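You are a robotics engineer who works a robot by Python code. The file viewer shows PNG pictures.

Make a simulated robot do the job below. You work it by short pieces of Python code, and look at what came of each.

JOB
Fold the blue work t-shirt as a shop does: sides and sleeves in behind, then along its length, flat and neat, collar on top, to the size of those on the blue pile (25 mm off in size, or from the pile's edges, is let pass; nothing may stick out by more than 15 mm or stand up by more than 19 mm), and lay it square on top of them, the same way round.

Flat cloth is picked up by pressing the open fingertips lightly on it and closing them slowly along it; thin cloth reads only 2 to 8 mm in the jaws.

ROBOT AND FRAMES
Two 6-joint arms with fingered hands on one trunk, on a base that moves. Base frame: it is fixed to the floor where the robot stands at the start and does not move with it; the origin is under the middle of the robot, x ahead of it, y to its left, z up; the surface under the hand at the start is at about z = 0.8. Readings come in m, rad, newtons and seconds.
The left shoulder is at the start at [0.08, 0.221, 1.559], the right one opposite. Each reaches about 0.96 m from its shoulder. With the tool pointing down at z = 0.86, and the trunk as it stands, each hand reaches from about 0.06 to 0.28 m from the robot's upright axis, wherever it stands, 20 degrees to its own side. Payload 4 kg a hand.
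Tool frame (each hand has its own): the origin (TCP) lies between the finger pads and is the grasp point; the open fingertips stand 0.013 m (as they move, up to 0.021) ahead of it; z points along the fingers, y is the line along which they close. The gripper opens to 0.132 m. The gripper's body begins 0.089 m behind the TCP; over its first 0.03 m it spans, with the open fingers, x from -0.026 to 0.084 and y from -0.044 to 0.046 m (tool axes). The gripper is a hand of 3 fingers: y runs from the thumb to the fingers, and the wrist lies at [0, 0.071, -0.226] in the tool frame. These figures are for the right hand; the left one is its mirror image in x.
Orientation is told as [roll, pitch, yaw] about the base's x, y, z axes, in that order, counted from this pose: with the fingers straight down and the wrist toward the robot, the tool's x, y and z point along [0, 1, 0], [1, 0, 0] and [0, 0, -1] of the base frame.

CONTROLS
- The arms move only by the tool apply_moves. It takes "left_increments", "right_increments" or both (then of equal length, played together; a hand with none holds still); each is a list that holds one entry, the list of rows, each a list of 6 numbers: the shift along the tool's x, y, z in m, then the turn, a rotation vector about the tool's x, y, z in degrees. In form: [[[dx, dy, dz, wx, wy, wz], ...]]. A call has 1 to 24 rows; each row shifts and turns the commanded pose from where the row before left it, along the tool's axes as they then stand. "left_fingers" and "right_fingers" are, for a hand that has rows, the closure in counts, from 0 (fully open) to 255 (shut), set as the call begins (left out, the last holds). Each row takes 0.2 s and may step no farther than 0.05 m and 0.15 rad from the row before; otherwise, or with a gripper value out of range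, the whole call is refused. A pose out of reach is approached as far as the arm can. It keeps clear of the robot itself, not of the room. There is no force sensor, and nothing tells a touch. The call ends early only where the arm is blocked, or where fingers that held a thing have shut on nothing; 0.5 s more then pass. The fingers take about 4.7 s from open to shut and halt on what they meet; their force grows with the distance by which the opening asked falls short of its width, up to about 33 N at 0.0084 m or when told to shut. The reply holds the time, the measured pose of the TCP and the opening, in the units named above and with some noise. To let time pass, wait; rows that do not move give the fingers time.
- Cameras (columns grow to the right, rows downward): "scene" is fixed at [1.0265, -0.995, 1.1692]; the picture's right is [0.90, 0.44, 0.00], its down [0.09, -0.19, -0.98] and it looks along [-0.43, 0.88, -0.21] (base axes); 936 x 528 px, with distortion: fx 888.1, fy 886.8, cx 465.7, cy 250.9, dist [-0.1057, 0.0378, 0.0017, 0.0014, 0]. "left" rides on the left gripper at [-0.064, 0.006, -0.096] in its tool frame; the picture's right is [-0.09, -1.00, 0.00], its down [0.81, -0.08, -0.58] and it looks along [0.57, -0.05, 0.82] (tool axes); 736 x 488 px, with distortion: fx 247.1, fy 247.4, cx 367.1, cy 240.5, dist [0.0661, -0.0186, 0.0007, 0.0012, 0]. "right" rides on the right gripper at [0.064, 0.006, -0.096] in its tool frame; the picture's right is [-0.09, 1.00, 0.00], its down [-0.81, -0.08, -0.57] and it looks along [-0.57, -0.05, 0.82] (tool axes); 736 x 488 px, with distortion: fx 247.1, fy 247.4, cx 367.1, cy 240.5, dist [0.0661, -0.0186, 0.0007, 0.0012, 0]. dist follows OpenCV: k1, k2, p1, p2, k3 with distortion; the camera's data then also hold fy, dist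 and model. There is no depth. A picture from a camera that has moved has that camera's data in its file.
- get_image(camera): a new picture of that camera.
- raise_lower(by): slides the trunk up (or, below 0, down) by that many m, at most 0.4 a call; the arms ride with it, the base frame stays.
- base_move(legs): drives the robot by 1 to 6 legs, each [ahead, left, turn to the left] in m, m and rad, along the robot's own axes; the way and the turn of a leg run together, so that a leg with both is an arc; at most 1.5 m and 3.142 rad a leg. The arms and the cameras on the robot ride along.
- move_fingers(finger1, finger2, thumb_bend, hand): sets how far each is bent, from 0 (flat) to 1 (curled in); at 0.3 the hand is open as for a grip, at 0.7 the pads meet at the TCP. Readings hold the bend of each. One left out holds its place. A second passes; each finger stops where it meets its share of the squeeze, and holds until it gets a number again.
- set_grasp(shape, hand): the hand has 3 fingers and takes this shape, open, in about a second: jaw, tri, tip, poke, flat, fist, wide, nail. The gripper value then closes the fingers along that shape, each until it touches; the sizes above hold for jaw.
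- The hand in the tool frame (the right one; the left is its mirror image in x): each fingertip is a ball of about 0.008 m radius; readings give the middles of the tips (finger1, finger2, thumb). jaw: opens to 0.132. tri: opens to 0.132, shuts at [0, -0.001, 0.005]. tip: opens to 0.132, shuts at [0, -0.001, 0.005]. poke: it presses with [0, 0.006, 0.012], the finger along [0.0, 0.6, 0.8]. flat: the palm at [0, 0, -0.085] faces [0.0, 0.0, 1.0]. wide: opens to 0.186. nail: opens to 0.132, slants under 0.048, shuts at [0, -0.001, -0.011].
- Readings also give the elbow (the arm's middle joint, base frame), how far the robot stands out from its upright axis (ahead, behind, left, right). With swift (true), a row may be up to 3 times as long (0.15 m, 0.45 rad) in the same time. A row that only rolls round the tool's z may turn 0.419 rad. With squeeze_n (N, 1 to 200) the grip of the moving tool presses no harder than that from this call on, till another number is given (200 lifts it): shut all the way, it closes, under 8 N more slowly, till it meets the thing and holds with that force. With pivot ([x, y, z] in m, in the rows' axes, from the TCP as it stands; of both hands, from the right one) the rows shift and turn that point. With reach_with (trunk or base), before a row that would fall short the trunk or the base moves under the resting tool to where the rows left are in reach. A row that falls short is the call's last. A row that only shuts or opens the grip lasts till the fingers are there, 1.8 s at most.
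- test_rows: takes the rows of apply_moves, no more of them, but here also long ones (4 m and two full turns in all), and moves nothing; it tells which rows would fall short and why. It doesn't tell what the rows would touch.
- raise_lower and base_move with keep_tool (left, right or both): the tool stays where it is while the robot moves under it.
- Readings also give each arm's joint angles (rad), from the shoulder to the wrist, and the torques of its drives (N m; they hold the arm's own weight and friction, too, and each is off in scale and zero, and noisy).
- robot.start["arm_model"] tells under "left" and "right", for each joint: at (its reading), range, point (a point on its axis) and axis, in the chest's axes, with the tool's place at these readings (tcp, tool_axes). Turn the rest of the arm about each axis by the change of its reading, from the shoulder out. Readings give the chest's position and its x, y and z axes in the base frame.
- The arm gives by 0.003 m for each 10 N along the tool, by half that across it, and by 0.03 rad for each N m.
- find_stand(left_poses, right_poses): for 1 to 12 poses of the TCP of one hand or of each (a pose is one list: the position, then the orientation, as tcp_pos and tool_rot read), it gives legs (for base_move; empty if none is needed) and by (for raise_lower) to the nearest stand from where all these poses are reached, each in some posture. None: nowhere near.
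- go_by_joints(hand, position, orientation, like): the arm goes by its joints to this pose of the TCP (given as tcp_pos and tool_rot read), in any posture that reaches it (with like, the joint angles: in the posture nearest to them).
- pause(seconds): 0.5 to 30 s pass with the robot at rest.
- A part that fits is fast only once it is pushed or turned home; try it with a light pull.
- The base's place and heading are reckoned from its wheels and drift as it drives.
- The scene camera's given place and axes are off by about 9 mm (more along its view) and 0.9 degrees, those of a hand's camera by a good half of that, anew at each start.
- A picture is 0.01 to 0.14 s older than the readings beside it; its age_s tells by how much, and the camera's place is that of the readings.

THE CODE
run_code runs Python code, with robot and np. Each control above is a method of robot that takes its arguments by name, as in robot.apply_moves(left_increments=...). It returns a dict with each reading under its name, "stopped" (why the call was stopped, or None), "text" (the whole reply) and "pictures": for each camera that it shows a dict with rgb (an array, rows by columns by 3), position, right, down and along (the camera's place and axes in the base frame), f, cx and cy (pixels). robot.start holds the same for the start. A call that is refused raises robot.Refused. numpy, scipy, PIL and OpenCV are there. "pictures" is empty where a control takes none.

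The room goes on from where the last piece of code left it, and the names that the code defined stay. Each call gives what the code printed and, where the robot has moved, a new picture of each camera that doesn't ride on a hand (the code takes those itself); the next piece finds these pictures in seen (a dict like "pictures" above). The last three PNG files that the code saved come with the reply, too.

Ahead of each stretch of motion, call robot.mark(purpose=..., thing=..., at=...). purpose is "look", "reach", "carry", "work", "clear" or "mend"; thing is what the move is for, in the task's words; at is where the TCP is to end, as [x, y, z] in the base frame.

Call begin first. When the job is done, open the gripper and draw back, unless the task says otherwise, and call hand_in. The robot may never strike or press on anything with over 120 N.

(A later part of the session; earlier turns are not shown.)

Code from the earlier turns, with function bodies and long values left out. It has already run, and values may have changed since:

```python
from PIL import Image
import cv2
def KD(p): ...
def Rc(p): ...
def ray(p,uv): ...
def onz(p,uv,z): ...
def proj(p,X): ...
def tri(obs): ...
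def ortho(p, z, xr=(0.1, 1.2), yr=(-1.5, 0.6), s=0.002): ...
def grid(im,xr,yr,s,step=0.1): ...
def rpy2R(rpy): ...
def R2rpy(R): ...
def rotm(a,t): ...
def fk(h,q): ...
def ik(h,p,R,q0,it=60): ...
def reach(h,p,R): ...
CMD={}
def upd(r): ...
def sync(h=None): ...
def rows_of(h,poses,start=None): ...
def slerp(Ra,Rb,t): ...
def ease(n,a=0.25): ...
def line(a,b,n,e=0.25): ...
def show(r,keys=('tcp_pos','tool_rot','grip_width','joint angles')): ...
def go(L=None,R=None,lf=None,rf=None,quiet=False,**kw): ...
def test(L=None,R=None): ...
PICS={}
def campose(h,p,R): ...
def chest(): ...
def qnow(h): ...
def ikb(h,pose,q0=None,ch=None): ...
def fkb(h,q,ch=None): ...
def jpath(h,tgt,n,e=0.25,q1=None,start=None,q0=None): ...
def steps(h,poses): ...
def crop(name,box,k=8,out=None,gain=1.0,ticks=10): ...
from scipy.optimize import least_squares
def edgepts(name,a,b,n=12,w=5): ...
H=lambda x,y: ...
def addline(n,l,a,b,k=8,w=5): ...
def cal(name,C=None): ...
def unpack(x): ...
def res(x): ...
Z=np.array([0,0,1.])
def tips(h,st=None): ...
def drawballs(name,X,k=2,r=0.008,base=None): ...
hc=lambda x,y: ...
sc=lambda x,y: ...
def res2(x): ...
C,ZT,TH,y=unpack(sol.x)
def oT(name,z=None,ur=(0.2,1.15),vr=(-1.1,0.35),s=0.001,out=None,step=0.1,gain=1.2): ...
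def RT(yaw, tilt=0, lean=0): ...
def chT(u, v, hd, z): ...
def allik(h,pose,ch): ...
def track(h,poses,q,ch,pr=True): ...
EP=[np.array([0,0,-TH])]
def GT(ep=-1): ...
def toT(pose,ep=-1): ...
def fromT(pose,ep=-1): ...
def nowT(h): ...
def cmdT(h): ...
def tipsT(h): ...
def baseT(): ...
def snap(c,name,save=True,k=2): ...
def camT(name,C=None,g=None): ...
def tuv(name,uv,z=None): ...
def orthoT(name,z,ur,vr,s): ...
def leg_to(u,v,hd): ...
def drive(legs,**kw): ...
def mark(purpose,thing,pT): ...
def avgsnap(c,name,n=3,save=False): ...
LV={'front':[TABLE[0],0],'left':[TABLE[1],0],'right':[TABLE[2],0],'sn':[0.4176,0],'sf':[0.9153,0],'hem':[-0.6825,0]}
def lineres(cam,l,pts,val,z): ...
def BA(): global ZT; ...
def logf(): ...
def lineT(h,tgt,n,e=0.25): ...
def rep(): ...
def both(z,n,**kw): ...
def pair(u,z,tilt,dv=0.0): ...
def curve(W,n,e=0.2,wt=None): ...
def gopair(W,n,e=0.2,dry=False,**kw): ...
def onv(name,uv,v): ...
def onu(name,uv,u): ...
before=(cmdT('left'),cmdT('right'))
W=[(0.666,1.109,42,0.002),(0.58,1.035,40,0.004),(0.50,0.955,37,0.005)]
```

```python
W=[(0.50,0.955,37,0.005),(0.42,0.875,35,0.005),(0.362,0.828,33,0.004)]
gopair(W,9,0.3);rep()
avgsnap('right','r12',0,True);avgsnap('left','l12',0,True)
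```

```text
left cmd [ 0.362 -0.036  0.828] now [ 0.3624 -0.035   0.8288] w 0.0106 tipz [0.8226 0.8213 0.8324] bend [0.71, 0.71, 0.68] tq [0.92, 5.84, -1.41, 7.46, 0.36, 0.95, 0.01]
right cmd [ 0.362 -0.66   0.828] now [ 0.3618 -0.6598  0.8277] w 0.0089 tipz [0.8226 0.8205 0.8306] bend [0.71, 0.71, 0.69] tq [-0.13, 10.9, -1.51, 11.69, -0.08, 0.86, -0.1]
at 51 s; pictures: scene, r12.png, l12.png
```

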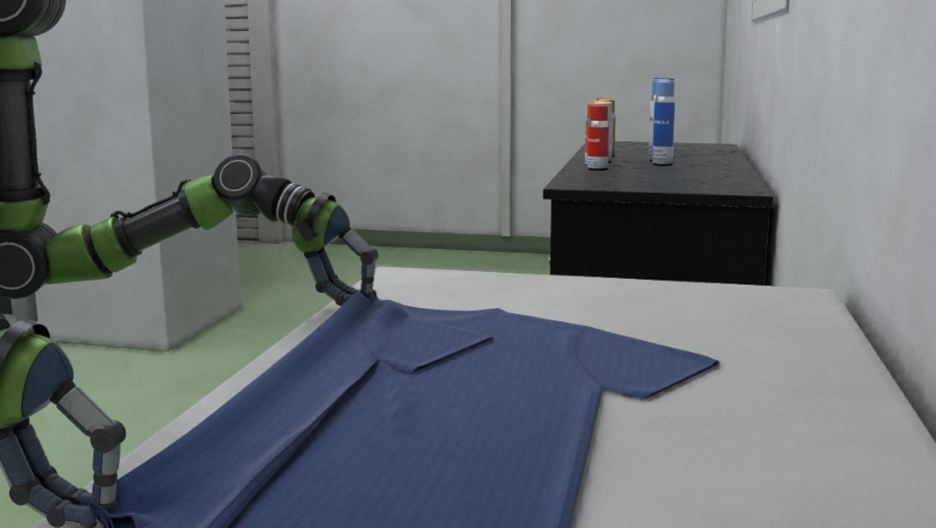

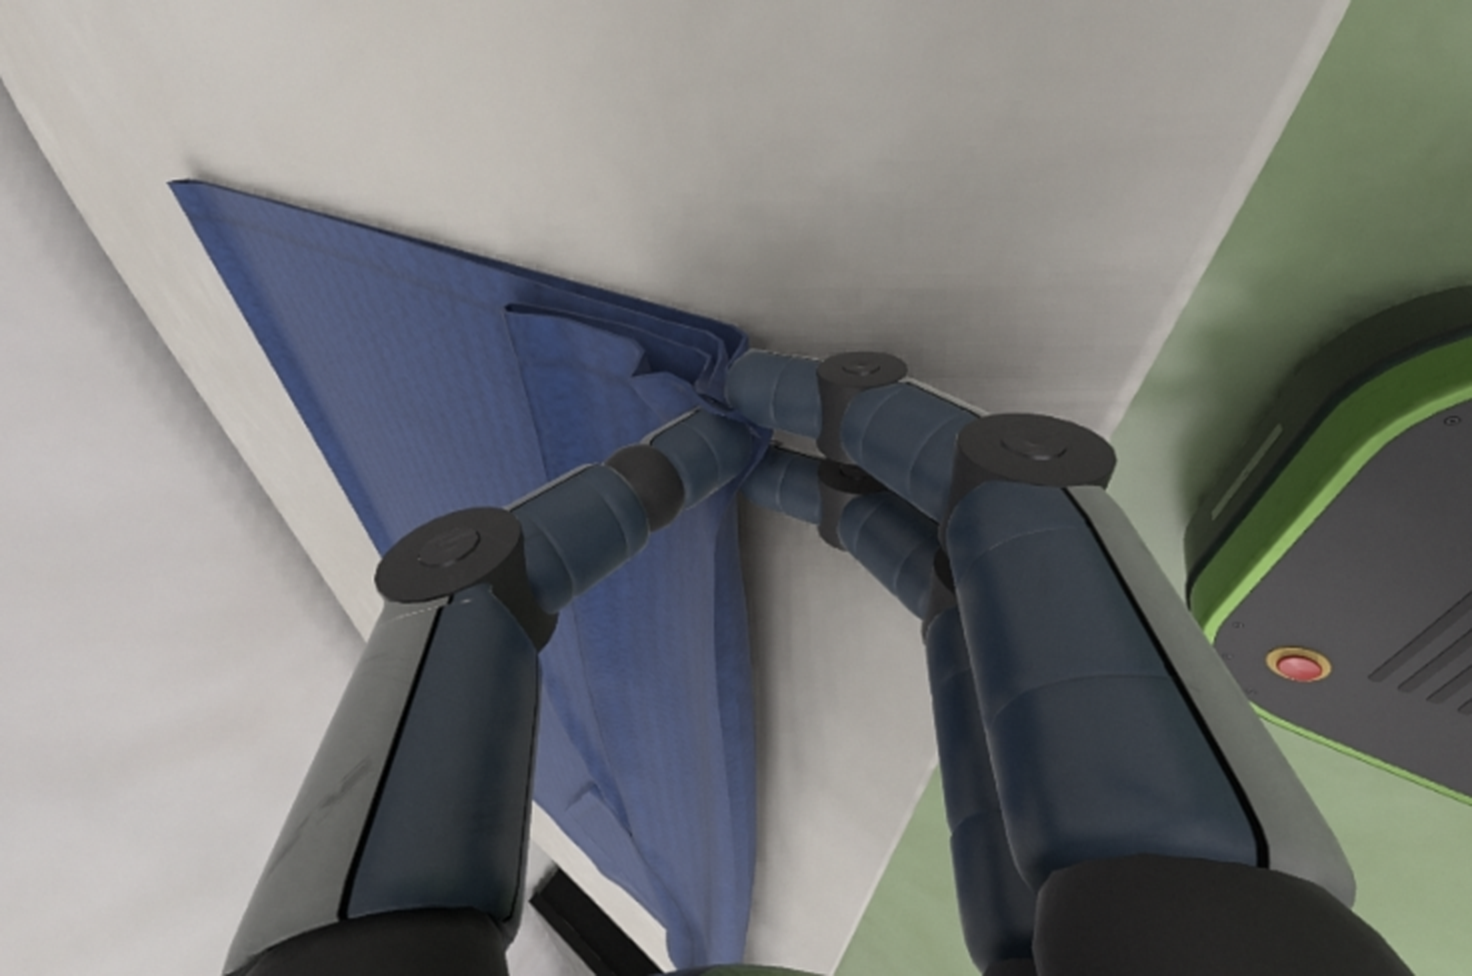

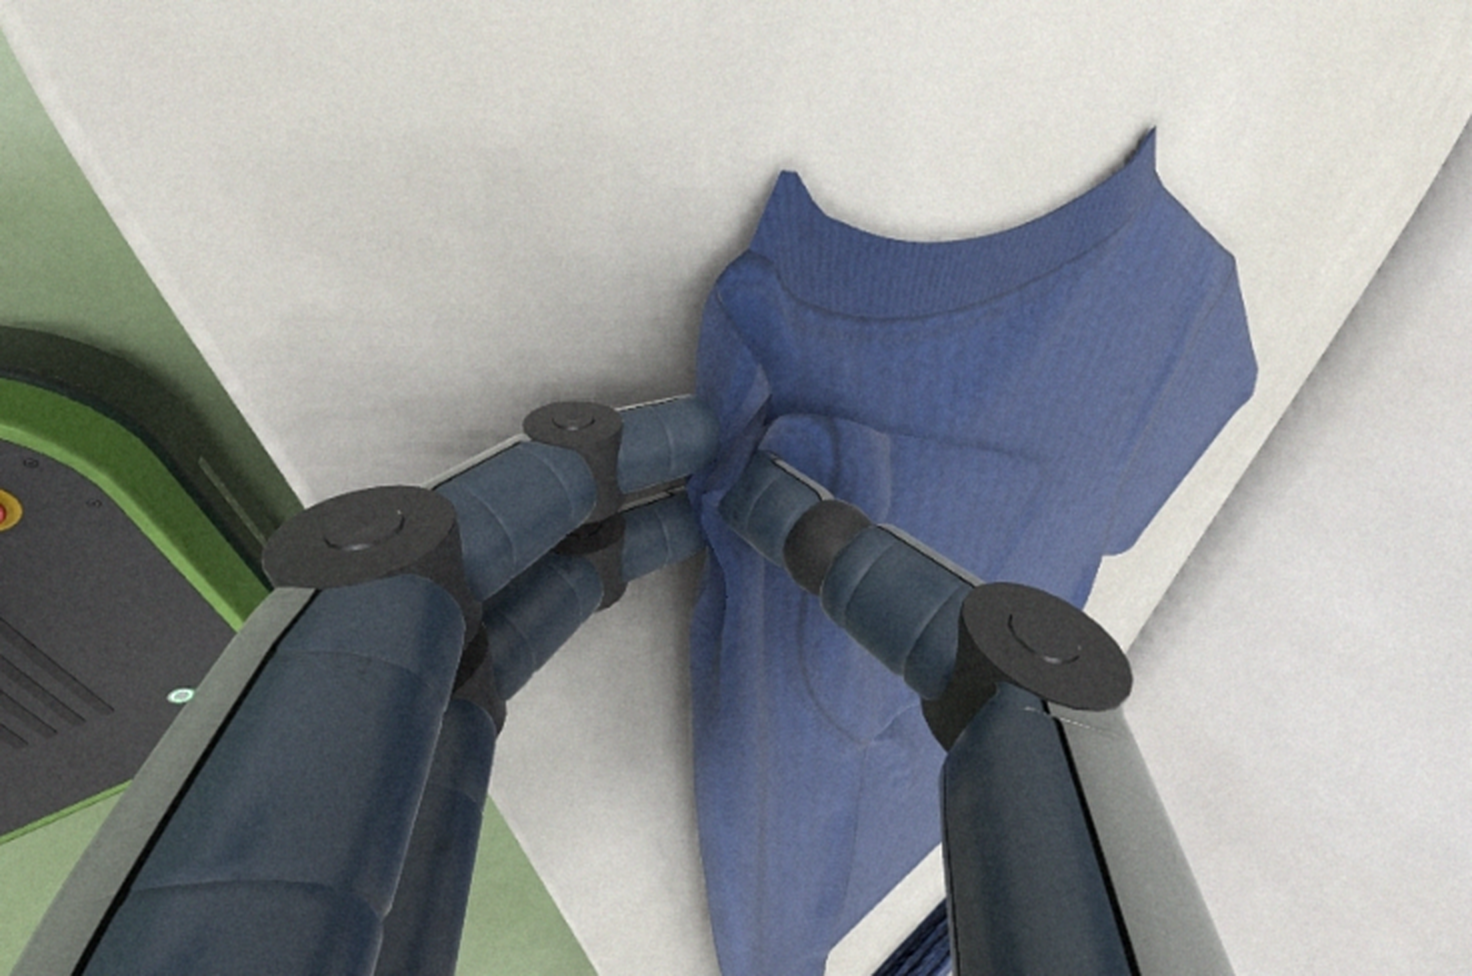

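```python
mark('clear','blue work t-shirt',[0.33,-0.66,0.92])
Wc=[(0.362,0.828,33,0.003),(0.361,0.828,33,0.002),(0.360,0.829,33,0.002),(0.357,0.830,33,0.002),(0.349,0.832,33,0.002),(0.337,0.836,32,0.002),(0.326,0.845,31,0.002),(0.32,0.862,29,0.002),(0.322,0.885,26,0.002),(0.33,0.91,23,0.002),(0.34,0.93,20,0.002),(0.345,0.938,19,0.002)]
L=[fromT(pair(*w)[0]) for w in Wc];R=[fromT(pair(*w)[1]) for w in Wc]
go(L=L,R=R,lf=165,rf=165,quiet=True);rep()
avgsnap('right','r13',1,True);avgsnap('left','l13',1,True);avgsnap('scene','s13',1)
```

```text
left cmd [ 0.345 -0.038  0.938] now [ 0.346  -0.0374  0.9378] w 0.0476 tipz [0.9229 0.9221 0.9443] bend [0.56, 0.56, 0.55] tq [0.0, 8.63, -0.53, 5.03, 0.39, 0.97, -0.02]
right cmd [ 0.345 -0.658  0.938] now [ 0.3448 -0.6581  0.9374] w 0.0469 tipz [0.9235 0.9224 0.9443] bend [0.56, 0.56, 0.56] tq [-0.3, 16.0, -1.02, 8.63, 0.11, 0.96, -0.09]
at 54 s; pictures: scene, r13.png, l13.png
```

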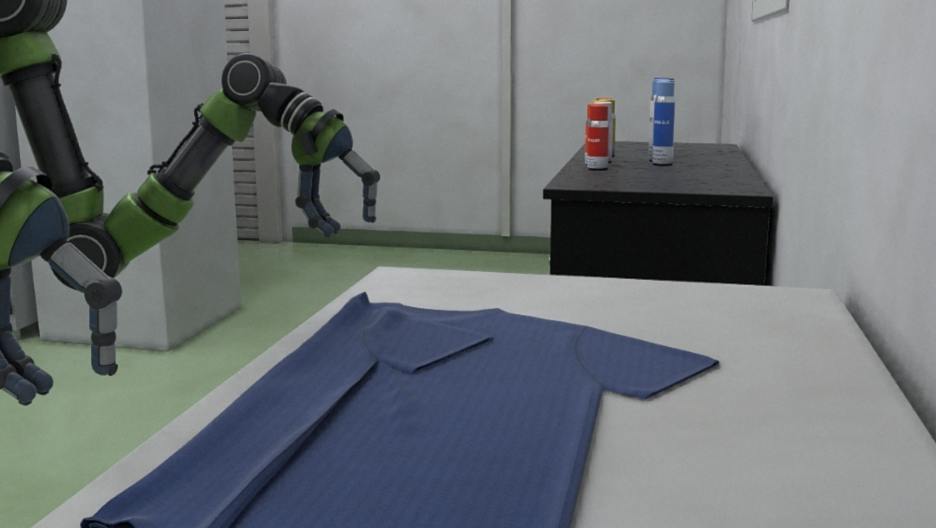

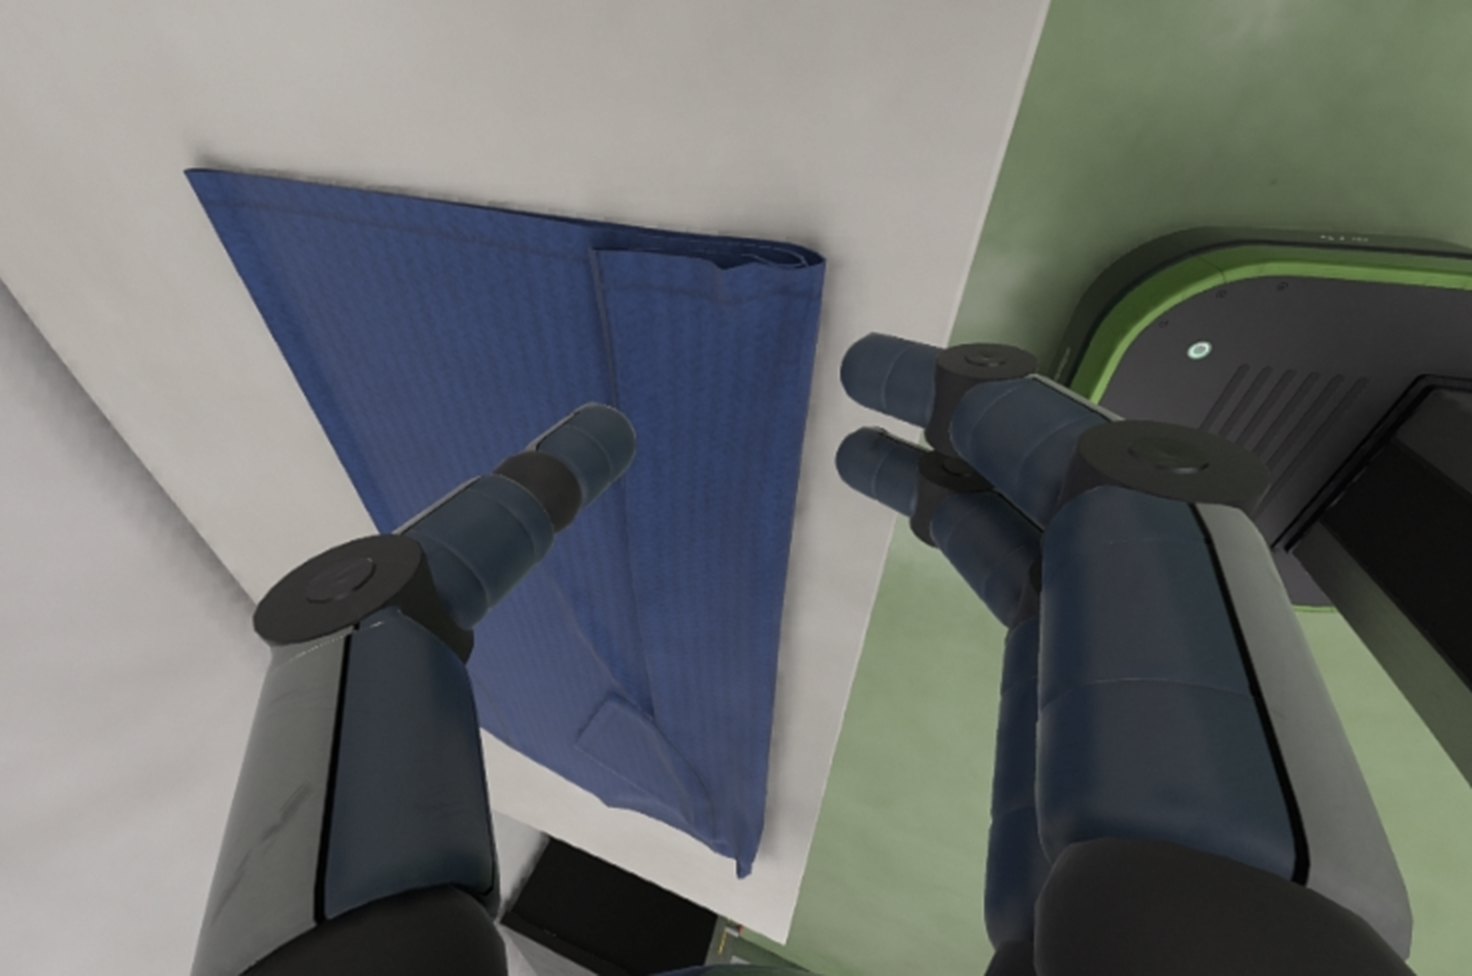

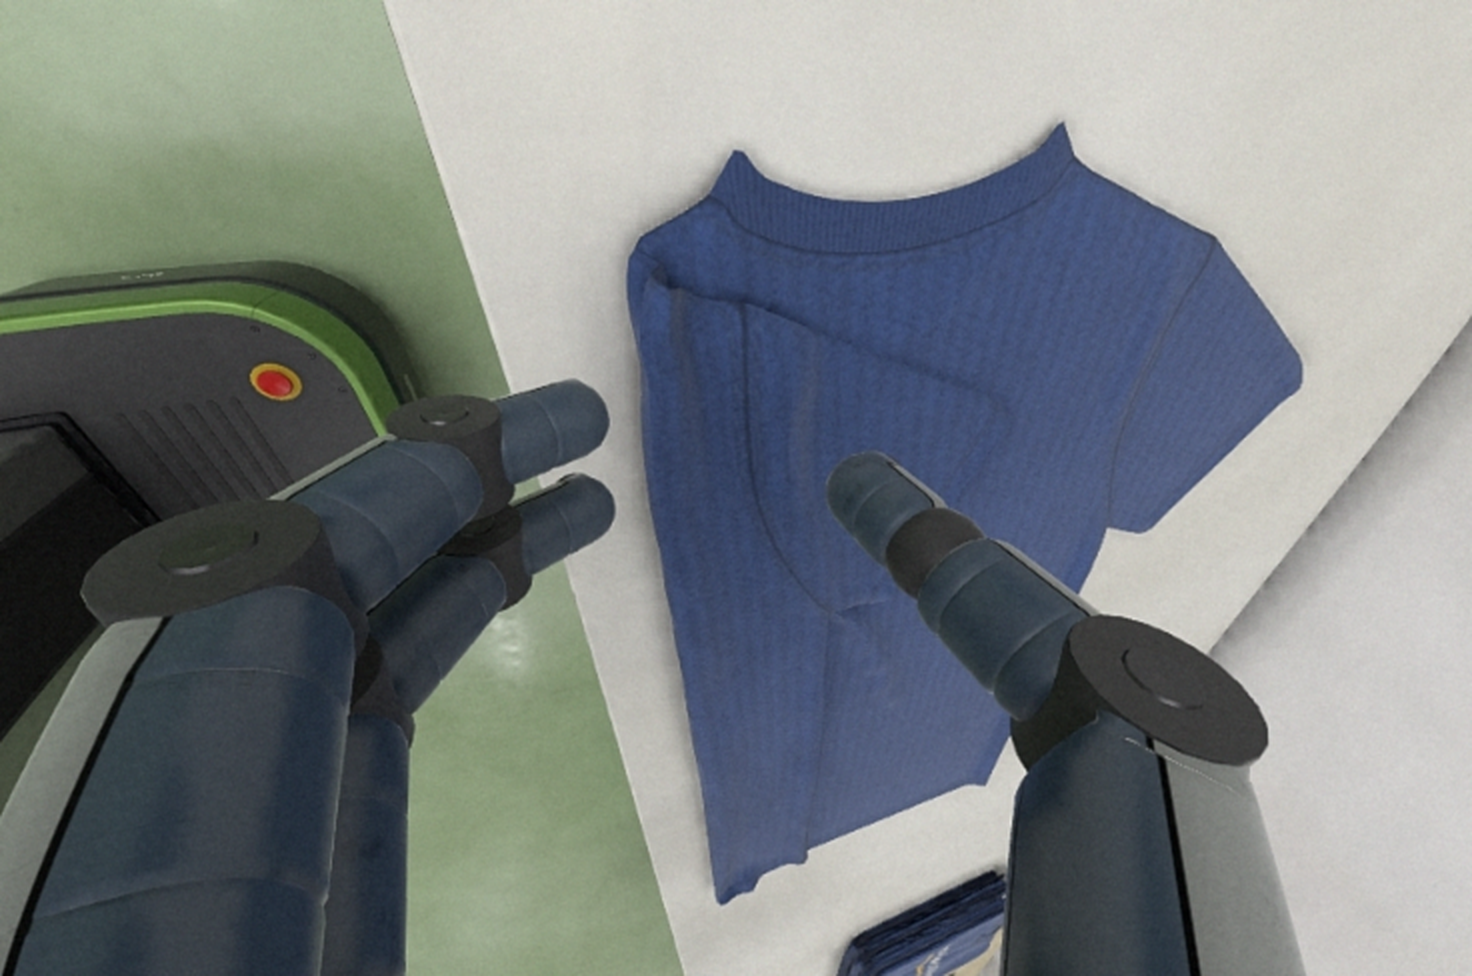

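```python
def register(obs,pts=(),prior=(0.01,0.01,0.01),pr=True):
    # obs: (pic,line,a,b,n) ; pts: (pic,uv,X)
    E=[(n,l,edgepts(n,a,b,k)) for n,l,a,b,k in obs];g0=EP[-1].copy();b0=baseT()[:2]
    def mk(x):
        c,s=np.cos(x[2]),np.sin(x[2]);Rm=np.array([[c,-s],[s,c]])
        return np.r_[Rm@(g0[:2]-b0)+b0+x[:2],g0[2]+x[2]]
    def f(x):
        g=mk(x);r=list(x/np.array(prior))
        for n,l,p in E:r+=list(lineres(camT(n,None,g),l,p,LV[l],ZT)/1.2)
        for n,uv,X in pts:r+=list((proj(camT(n,None,g),X)[0]-uv)/0.8)
        return np.array(r)
    s=least_squares(f,np.zeros(3),loss='soft_l1',x_scale=0.01);EP[-1]=mk(s.x)
    if pr:print('reg',s.x.round(4),'res',np.abs(s.fun[3:]).max().round(2),np.sqrt((s.fun[3:]**2).mean()).round(2),'baseT',baseT().round(4))
snapc=lambda n,uv:tuv(n,[uv])[0]
cn=tuv('s13',[(718.5,362)],ZT+0.005)[0]
register([('r13','front',H(1047,12),H(955,325),6),('r13','front',H(890,548),H(792,925),6),('l13','front',H(388,12),H(508,380),6),('l13','front',H(572,580),H(682,960),6),('r13','left',H(560,838),H(775,938),5)])
for n in['r13','l13','s13']: oT(n,ZT+0.006,(0.25,0.95),(-0.78,0.1),0.0007,step=0.05,gain=1.4)
```

```text
reg [ 0.0057 -0.003   0.0004] res 0.38 0.16 baseT [-0.1773 -0.3635  0.0169]
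at 54 s; pictures: o_r13.png, o_l13.png, o_s13.png
```

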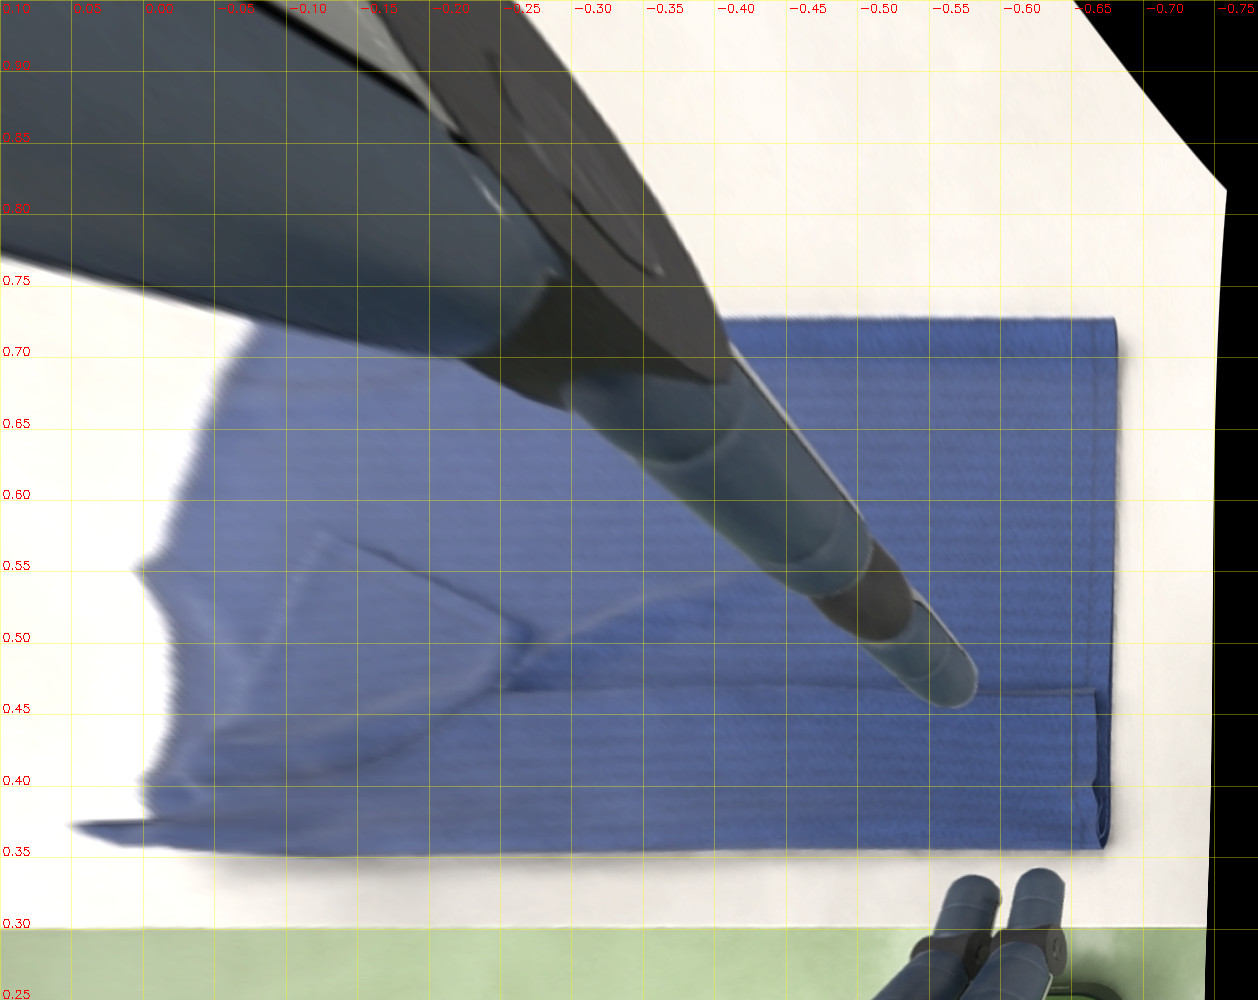

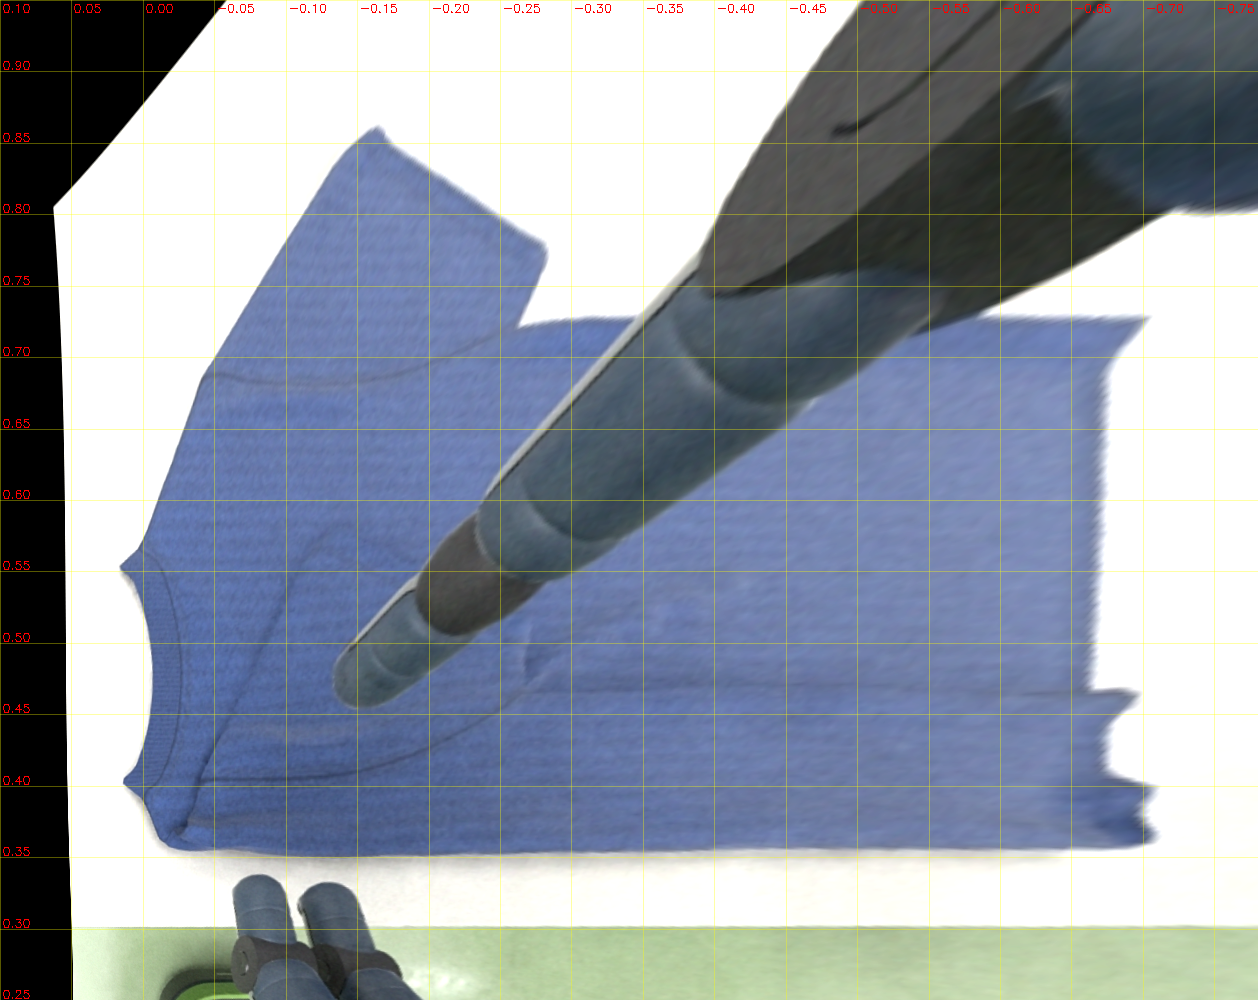

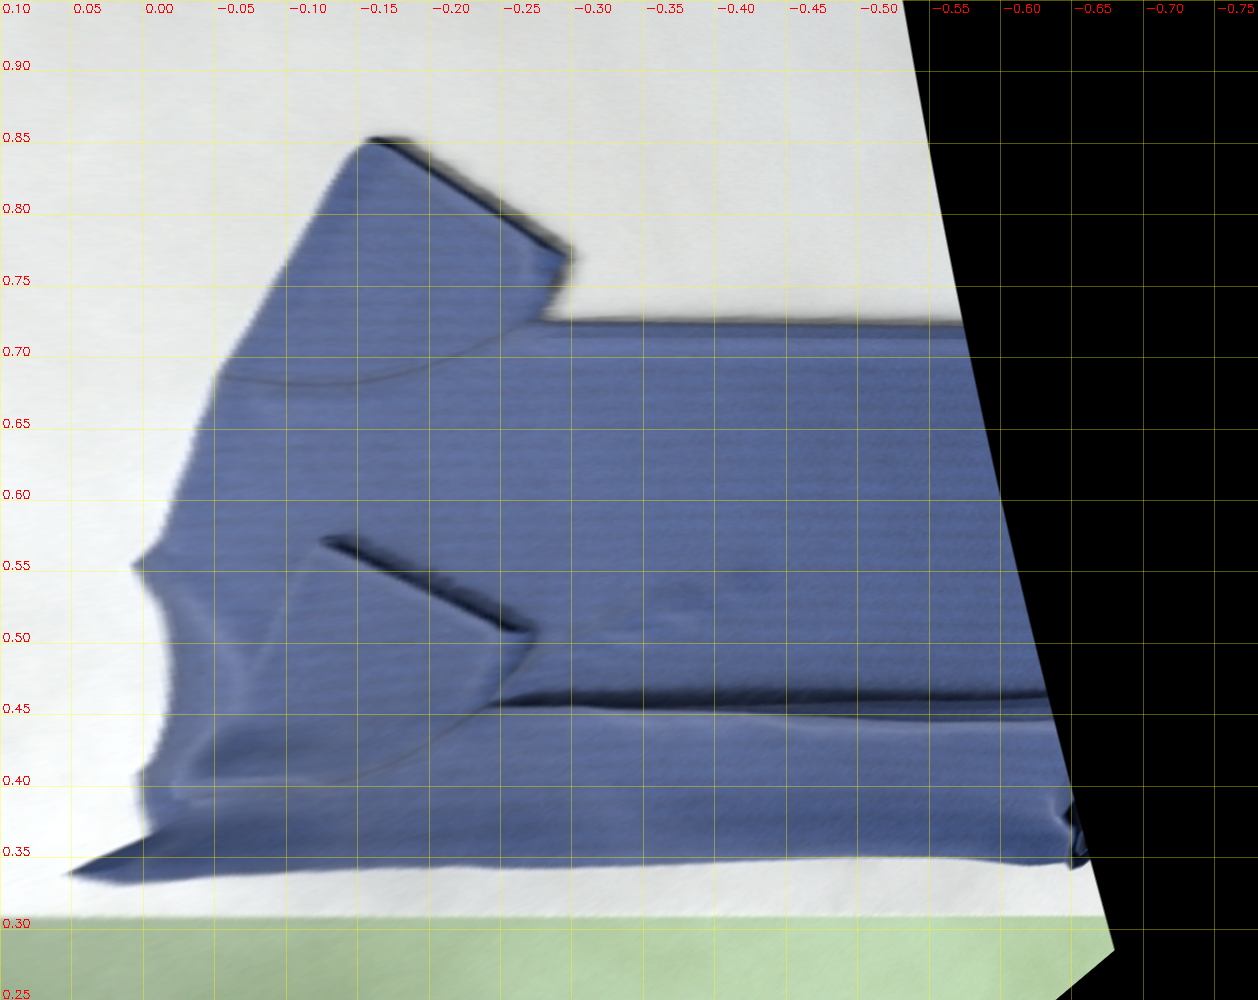

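```python
crop('s13',(320,275,440,345),8,gain=1.6)
print('puff',tri([(camT('s13'),(364,292.5)),(camT('r13'),H(743,878))]))
print('base front',tuv('l13',[H(385,430)],0.3),tuv('r13',[H(1095,395)],0.3))
for zc in(1.26,1.21):
    ch=chT(-0.01,-0.38,0,zc);print(zc)
    track('left',[(np.array([u,-0.16,z]),RT(165,t)) for u,z,t in[(0.82,0.814,0),(0.74,0.92,12),(0.62,0.98,22),(0.5,0.91,30),(0.44,0.835,33)]],qnow('left'),ch)
    track('right',[(np.array([u,-0.657,z]),RT(189,t)) for u,z,t in[(0.707,0.814,0),(0.67,0.85,12),(0.62,0.87,22),(0.58,0.85,30),(0.555,0.83,33)]],qnow('right'),ch)
```

```text
puff (array([ 0.36271674, -0.01737081,  0.82658191]), [0.0006451671035935023, 0.000645167103593531])
base front [[ 0.07640286 -0.29044247  0.3       ]] [[ 0.06913113 -0.43114865  0.3       ]]
1.26
   [ 0.82  -0.16   0.814] [ 0.03  1.02  0.48  0.25 -0.85  2.75] err 0.0001 elbow [ 0.41  0.23 -0.16]
   [ 0.74 -0.16  0.92] [ 0.03  0.6   1.53  0.2  -1.26  2.85] err 0.0001 elbow [ 0.32  0.23 -0.29]
   [ 0.62 -0.16  0.98] [ 0.05  0.33  2.14  0.21 -1.42  2.88] err 0.0000 elbow [ 0.23  0.23 -0.34]
   [ 0.5  -0.16  0.91] [ 0.07 -0.19  2.44  0.27 -1.07  2.78] err 0.0000 elbow [ 0.04  0.22 -0.38]
   [ 0.44  -0.16   0.835] [ 0.1  -0.51  2.4   0.42 -0.69  2.57] err 0.0000 elbow [-0.07  0.21 -0.35]
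   [ 0.707 -0.657  0.814] [ 0.12  0.56  1.34  0.19 -1.23  2.87] err 0.0001 elbow [ 0.31 -0.25 -0.3 ]
   [ 0.67  -0.657  0.85 ] [ 0.14  0.36  1.71  0.22 -1.2   2.85] err 0.0000 elbow [ 0.24 -0.24 -0.34]
   [ 0.62  -0.657  0.87 ] [ 0.16  0.16  1.99  0.27 -1.11  2.82] err 0.0000 elbow [ 0.17 -0.24 -0.36]
   [ 0.58  -0.657  0.85 ] [ 0.19 -0.05  2.1   0.37 -0.89  2.71] err 0.0000 elbow [ 0.09 -0.22 -0.38]
   [ 0.555 -0.657  0.83 ] [ 0.22 -0.16  2.12  0.45 -0.76  2.62] err 0.0001 elbow [ 0.05 -0.22 -0.38]
1.21
   [ 0.82  -0.16   0.814] [ 0.03  0.99  0.69  0.22 -1.02  2.8 ] err 0.0001 elbow [ 0.41  0.23 -0.17]
   [ 0.74 -0.16  0.92] [ 0.03  0.67  1.57  0.2  -1.37  2.88] err 0.0000 elbow [ 0.34  0.23 -0.27]
   [ 0.62 -0.16  0.98] [ 0.05  0.44  2.17  0.21 -1.55  2.91] err 0.0000 elbow [ 0.27  0.23 -0.32]
   [ 0.5  -0.16  0.91] [ 0.07 -0.08  2.52  0.25 -1.25  2.83] err 0.0000 elbow [ 0.08  0.22 -0.38]
   [ 0.44  -0.16   0.835] [ 0.1  -0.46  2.52  0.35 -0.85  2.67] err 0.0000 elbow [-0.06  0.21 -0.35]
   [ 0.707 -0.657  0.814] [ 0.12  0.6   1.42  0.18 -1.35  2.89] err 0.0000 elbow [ 0.32 -0.25 -0.29]
   [ 0.67  -0.657  0.85 ] [ 0.14  0.42  1.78  0.21 -1.32  2.88] err 0.0002 elbow [ 0.26 -0.25 -0.33]
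   [ 0.62  -0.657  0.87 ] [ 0.16  0.23  2.07  0.26 -1.25  2.86] err 0.0002 elbow [ 0.2  -0.24 -0.36]
   [ 0.58  -0.657  0.85 ] [ 0.19  0.01  2.2   0.33 -1.03  2.78] err 0.0000 elbow [ 0.12 -0.23 -0.37]
   [ 0.555 -0.657  0.83 ] [ 0.22 -0.11  2.23  0.39 -0.91  2.7 ] err 0.0001 elbow [ 0.07 -0.22 -0.38]
at 54 s; pictures: crop_s13.png
```

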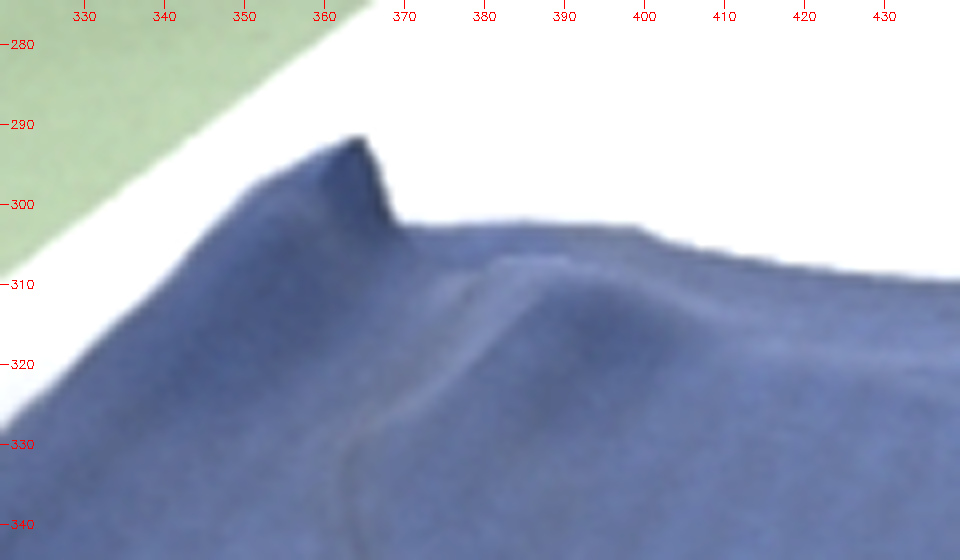

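```python
mark('reach','blue work t-shirt',[0.707,-0.657,0.815])
drive([leg_to(0.0,-0.38,0)])
YL,YR=165,189
tL=(np.array([0.818,-0.162,0.885]),RT(YL));tR=(np.array([0.707,-0.657,0.885]),RT(YR))
def arcT(h,tgt,n,lift=0.0,e=0.25):
    a=CMD[h];b=fromT(tgt)
    return [(a[0]+(b[0]-a[0])*t+Z*lift*np.sin(np.pi*t),slerp(a[1],b[1],t)) for t in ease(n,e)]
L=arcT('left',tL,10,0.02);R=arcT('right',tR,10,0.02);print(steps('left',L),steps('right',R))
r=test(L=L,R=R)
if 'fall short' not in r['text']:
    go(L=L,R=R,lf=172,rf=172,quiet=True);rep()
    avgsnap('right','r14',1,True);avgsnap('left','l14',1,True)
```

```text
t 56.7 stopped None base [0.0855, -0.3661, 0.221] chest [0.0809, -0.3645, 1.2595]
  left [[0.53, 0.0583, 0.9384], [-0.04, 0.328, -3.063], 0.0476, [0.325, 0.113, 0.0, 2.334, 0.367, -1.468, 2.826]]
  right [[0.658, -0.5485, 0.9375], [0.044, 0.332, -2.805], 0.0469, [0.291, 0.084, 0.0, 2.367, 0.319, -1.456, 2.859]]
baseT [ 0.005  -0.3809 -0.0051]
(np.float64(0.0388), np.float64(0.043)) (np.float64(0.0261), np.float64(0.041))
every row is in reach
left fingertips at the last pose, as now bent (base frame): [[0.797, 0.043, 0.88], [0.798, 0.019, 0.88], [0.862, 0.028, 0.881]]
right fingertips at the last pose, as now bent (base frame): [[0.806, -0.5, 0.88], [0.798, -0.478, 0.88], [0.862, -0.465, 0.881]]
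left cmd [ 0.818 -0.162  0.885] now [ 0.8185 -0.1621  0.8852] w 0.0426 tipz [0.8795 0.8798 0.8817] bend [0.57, 0.57, 0.57] tq [-0.46, 18.69, -1.29, 7.19, 0.29, 0.69, 0.09]
right cmd [ 0.707 -0.657  0.885] now [ 0.7071 -0.6568  0.8845] w 0.044 tipz [0.8798 0.8799 0.8802] bend [0.57, 0.57, 0.56] tq [-0.27, 29.85, -0.04, 9.73, 0.0, 0.74, -0.13]
at 59 s; pictures: scene, r14.png, l14.png
```

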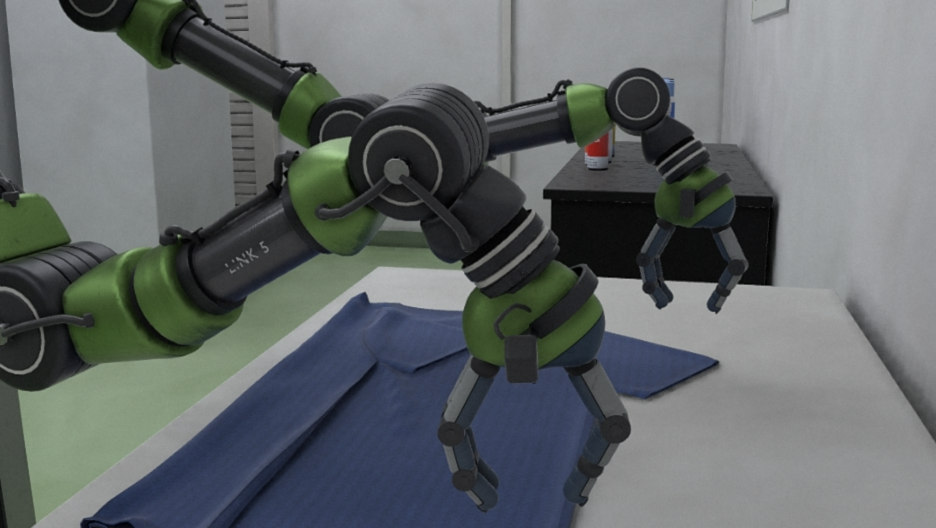

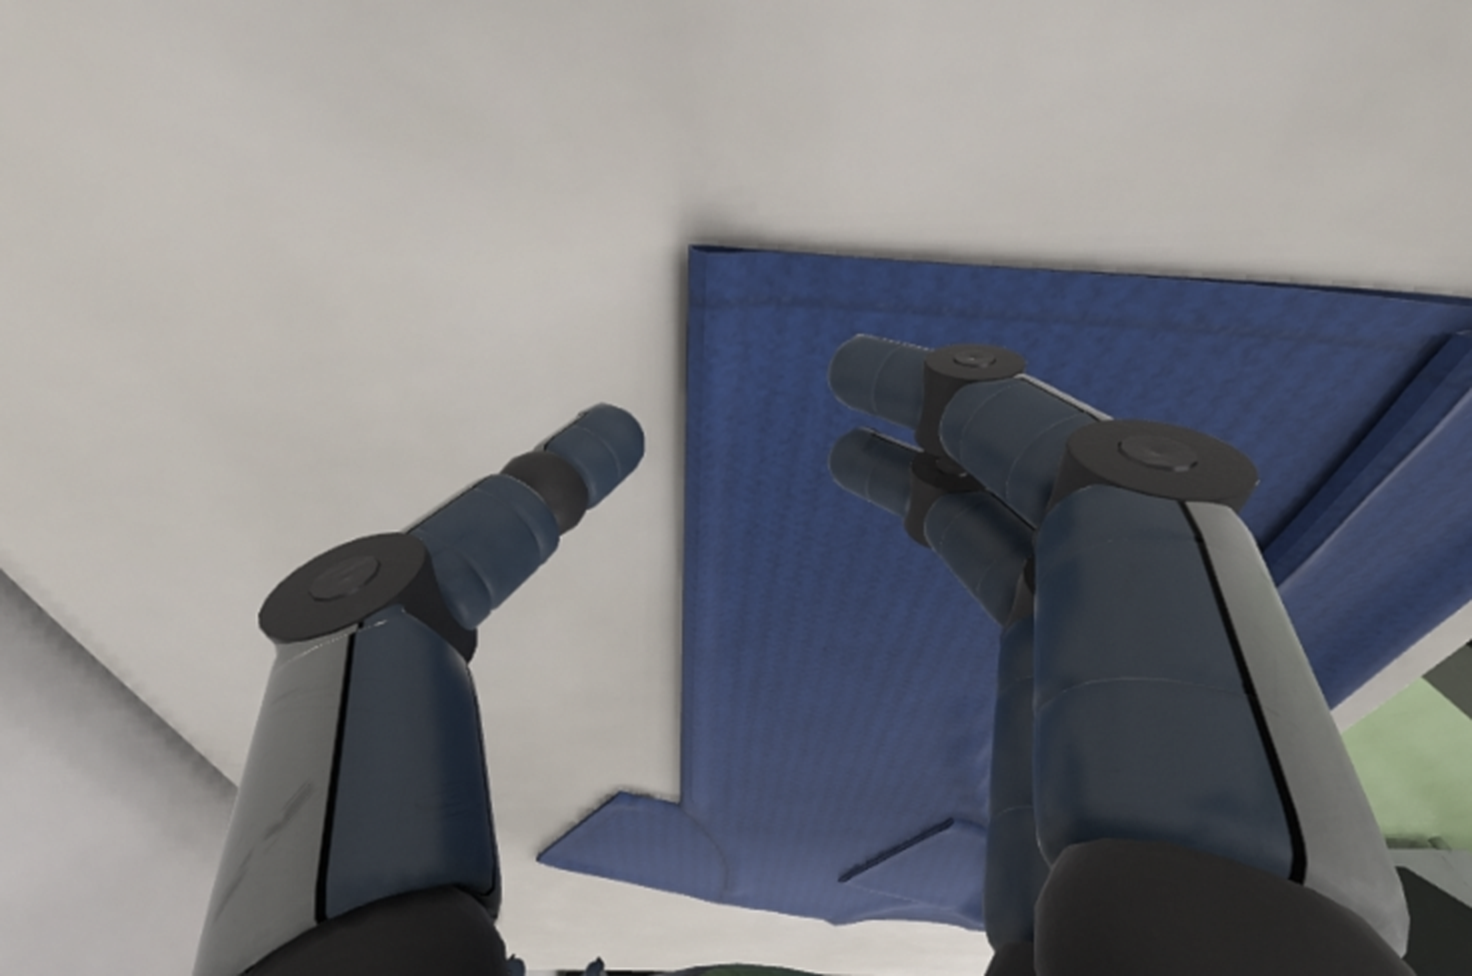

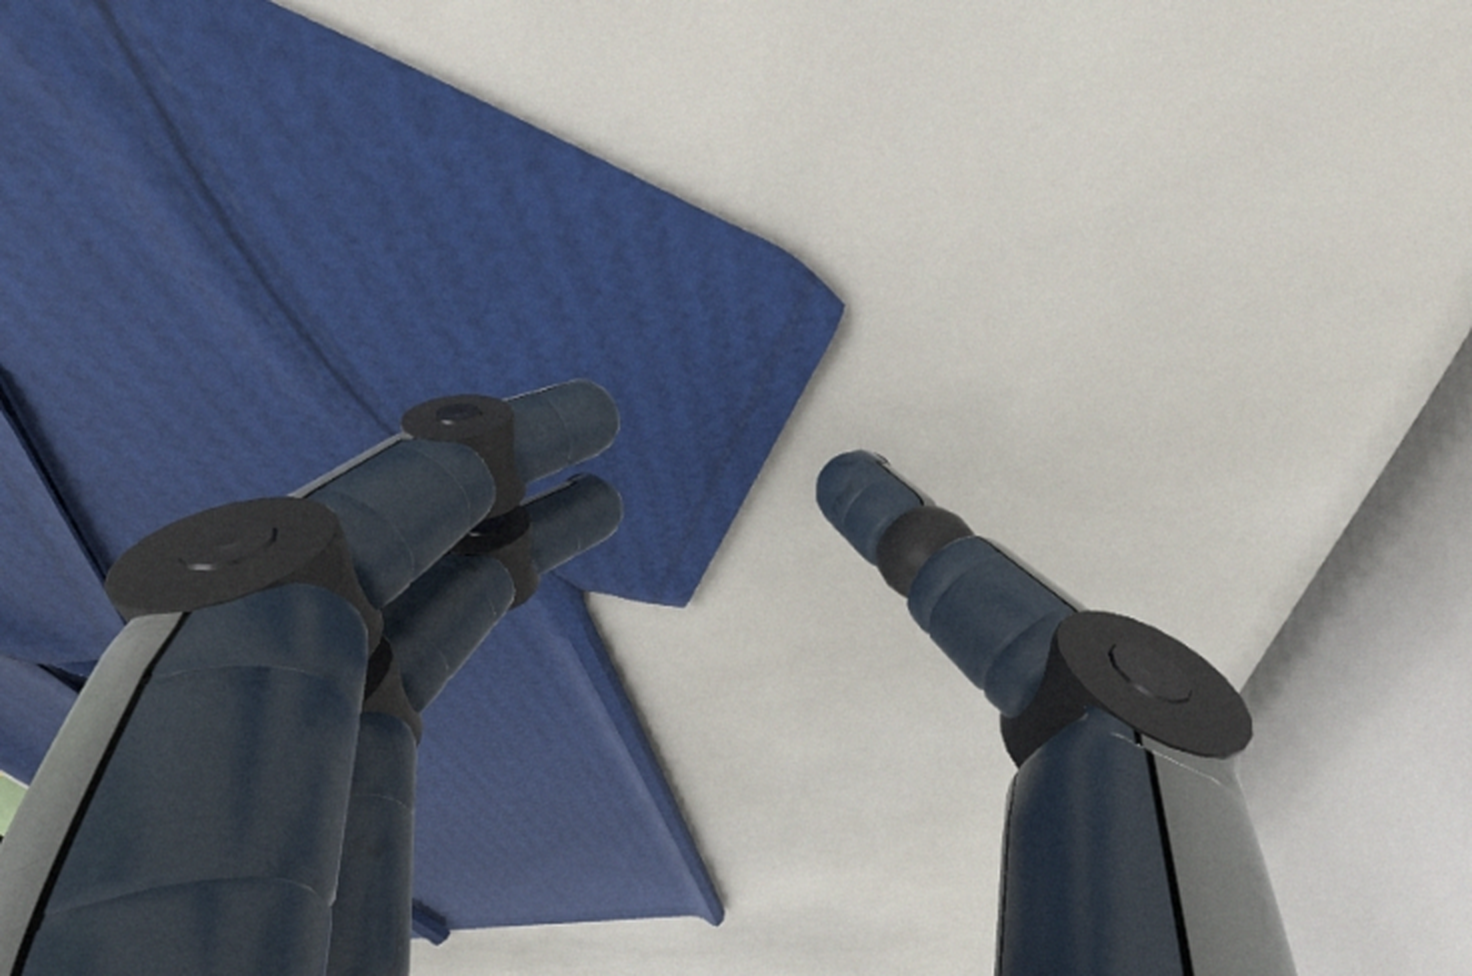

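```python
hemc=tuv('r13',[H(186,171)],ZT+0.008)[0]
hemc2=tri([(camT('r13'),H(186,171)),(camT('l13'),H(986,785))])
stip=tri([(camT('s13'),(719,362)),(camT('l13'),H(1302,372))]);ua=tri([(camT('s13'),(602.5,389.5)),(camT('l13'),H(1107,527))])
print(hemc,hemc2,stip,ua)
print('now',tuv('r14',[H(690,245)],ZT+0.008),tuv('l14',[H(845,305),H(686,606),H(585,592)],ZT+0.005),tri([(camT('r14'),H(538,859)),(camT('l14'),H(845,305))]),tri([(camT('r14'),H(690,245)),(camT('l14'),H(720,925))]))
print(tipsT('left').round(4),tipsT('right').round(4))
snap('scene','s14',False)
im=cv2.resize(PICS['s14']['rgb'],None,fx=4,fy=4,interpolation=cv2.INTER_CUBIC)
def ballsT(name,X,im,k,r=0.008):
    cam=camT(name)
    for x in X:
        d=x-cam['position'];d/=np.linalg.norm(d);a=np.cross(d,[.3,.2,1]);a/=np.linalg.norm(a);b=np.cross(d,a)
        t=np.linspace(0,2*np.pi,40);uv=proj(cam,x+r*(np.outer(np.cos(t),a)+np.outer(np.sin(t),b)))
        cv2.polylines(im,[((uv+.5)*k-.5).round().astype(np.int32)],True,(0,255,0),1)
    return im
Image.fromarray(ballsT('s14',np.r_[tipsT('left'),tipsT('right')],im,4)[1050:2112,1700:3100]).save('c1.png')
```

```text
[ 0.72157831 -0.68016767  0.81090075] (array([ 0.71645148, -0.68068365,  0.81492644]), [0.0010949240173856955, 0.0010949240173855088]) (array([ 0.85635947, -0.15115612,  0.80568475]), [0.0012927777559995704, 0.0012927777559998035]) (array([ 0.72578269, -0.26619496,  0.80523933]), [0.0015394956944131057, 0.0015394956944133485])
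now [[ 0.7222077  -0.68080997  0.81090075]] [[ 0.85914169 -0.15324208  0.80790075]
 [ 0.77775812 -0.28131349  0.80790075]
 [ 0.73364993 -0.26365275  0.80790075]] (array([ 0.85813294, -0.1535724 ,  0.80561626]), [0.0014019382544465974, 0.0014019382544465863]) (array([ 0.72049134, -0.68105998,  0.81373716]), [0.001529733503663049, 0.001529733503663177])
[[ 0.7923 -0.1428  0.8795]
 [ 0.7857 -0.1657  0.8798]
 [ 0.8479 -0.1698  0.8817]] [[ 0.6797 -0.6731  0.8798]
 [ 0.6761 -0.65    0.8799]
 [ 0.7379 -0.6518  0.8802]]
at 59 s; pictures: c1.png
```

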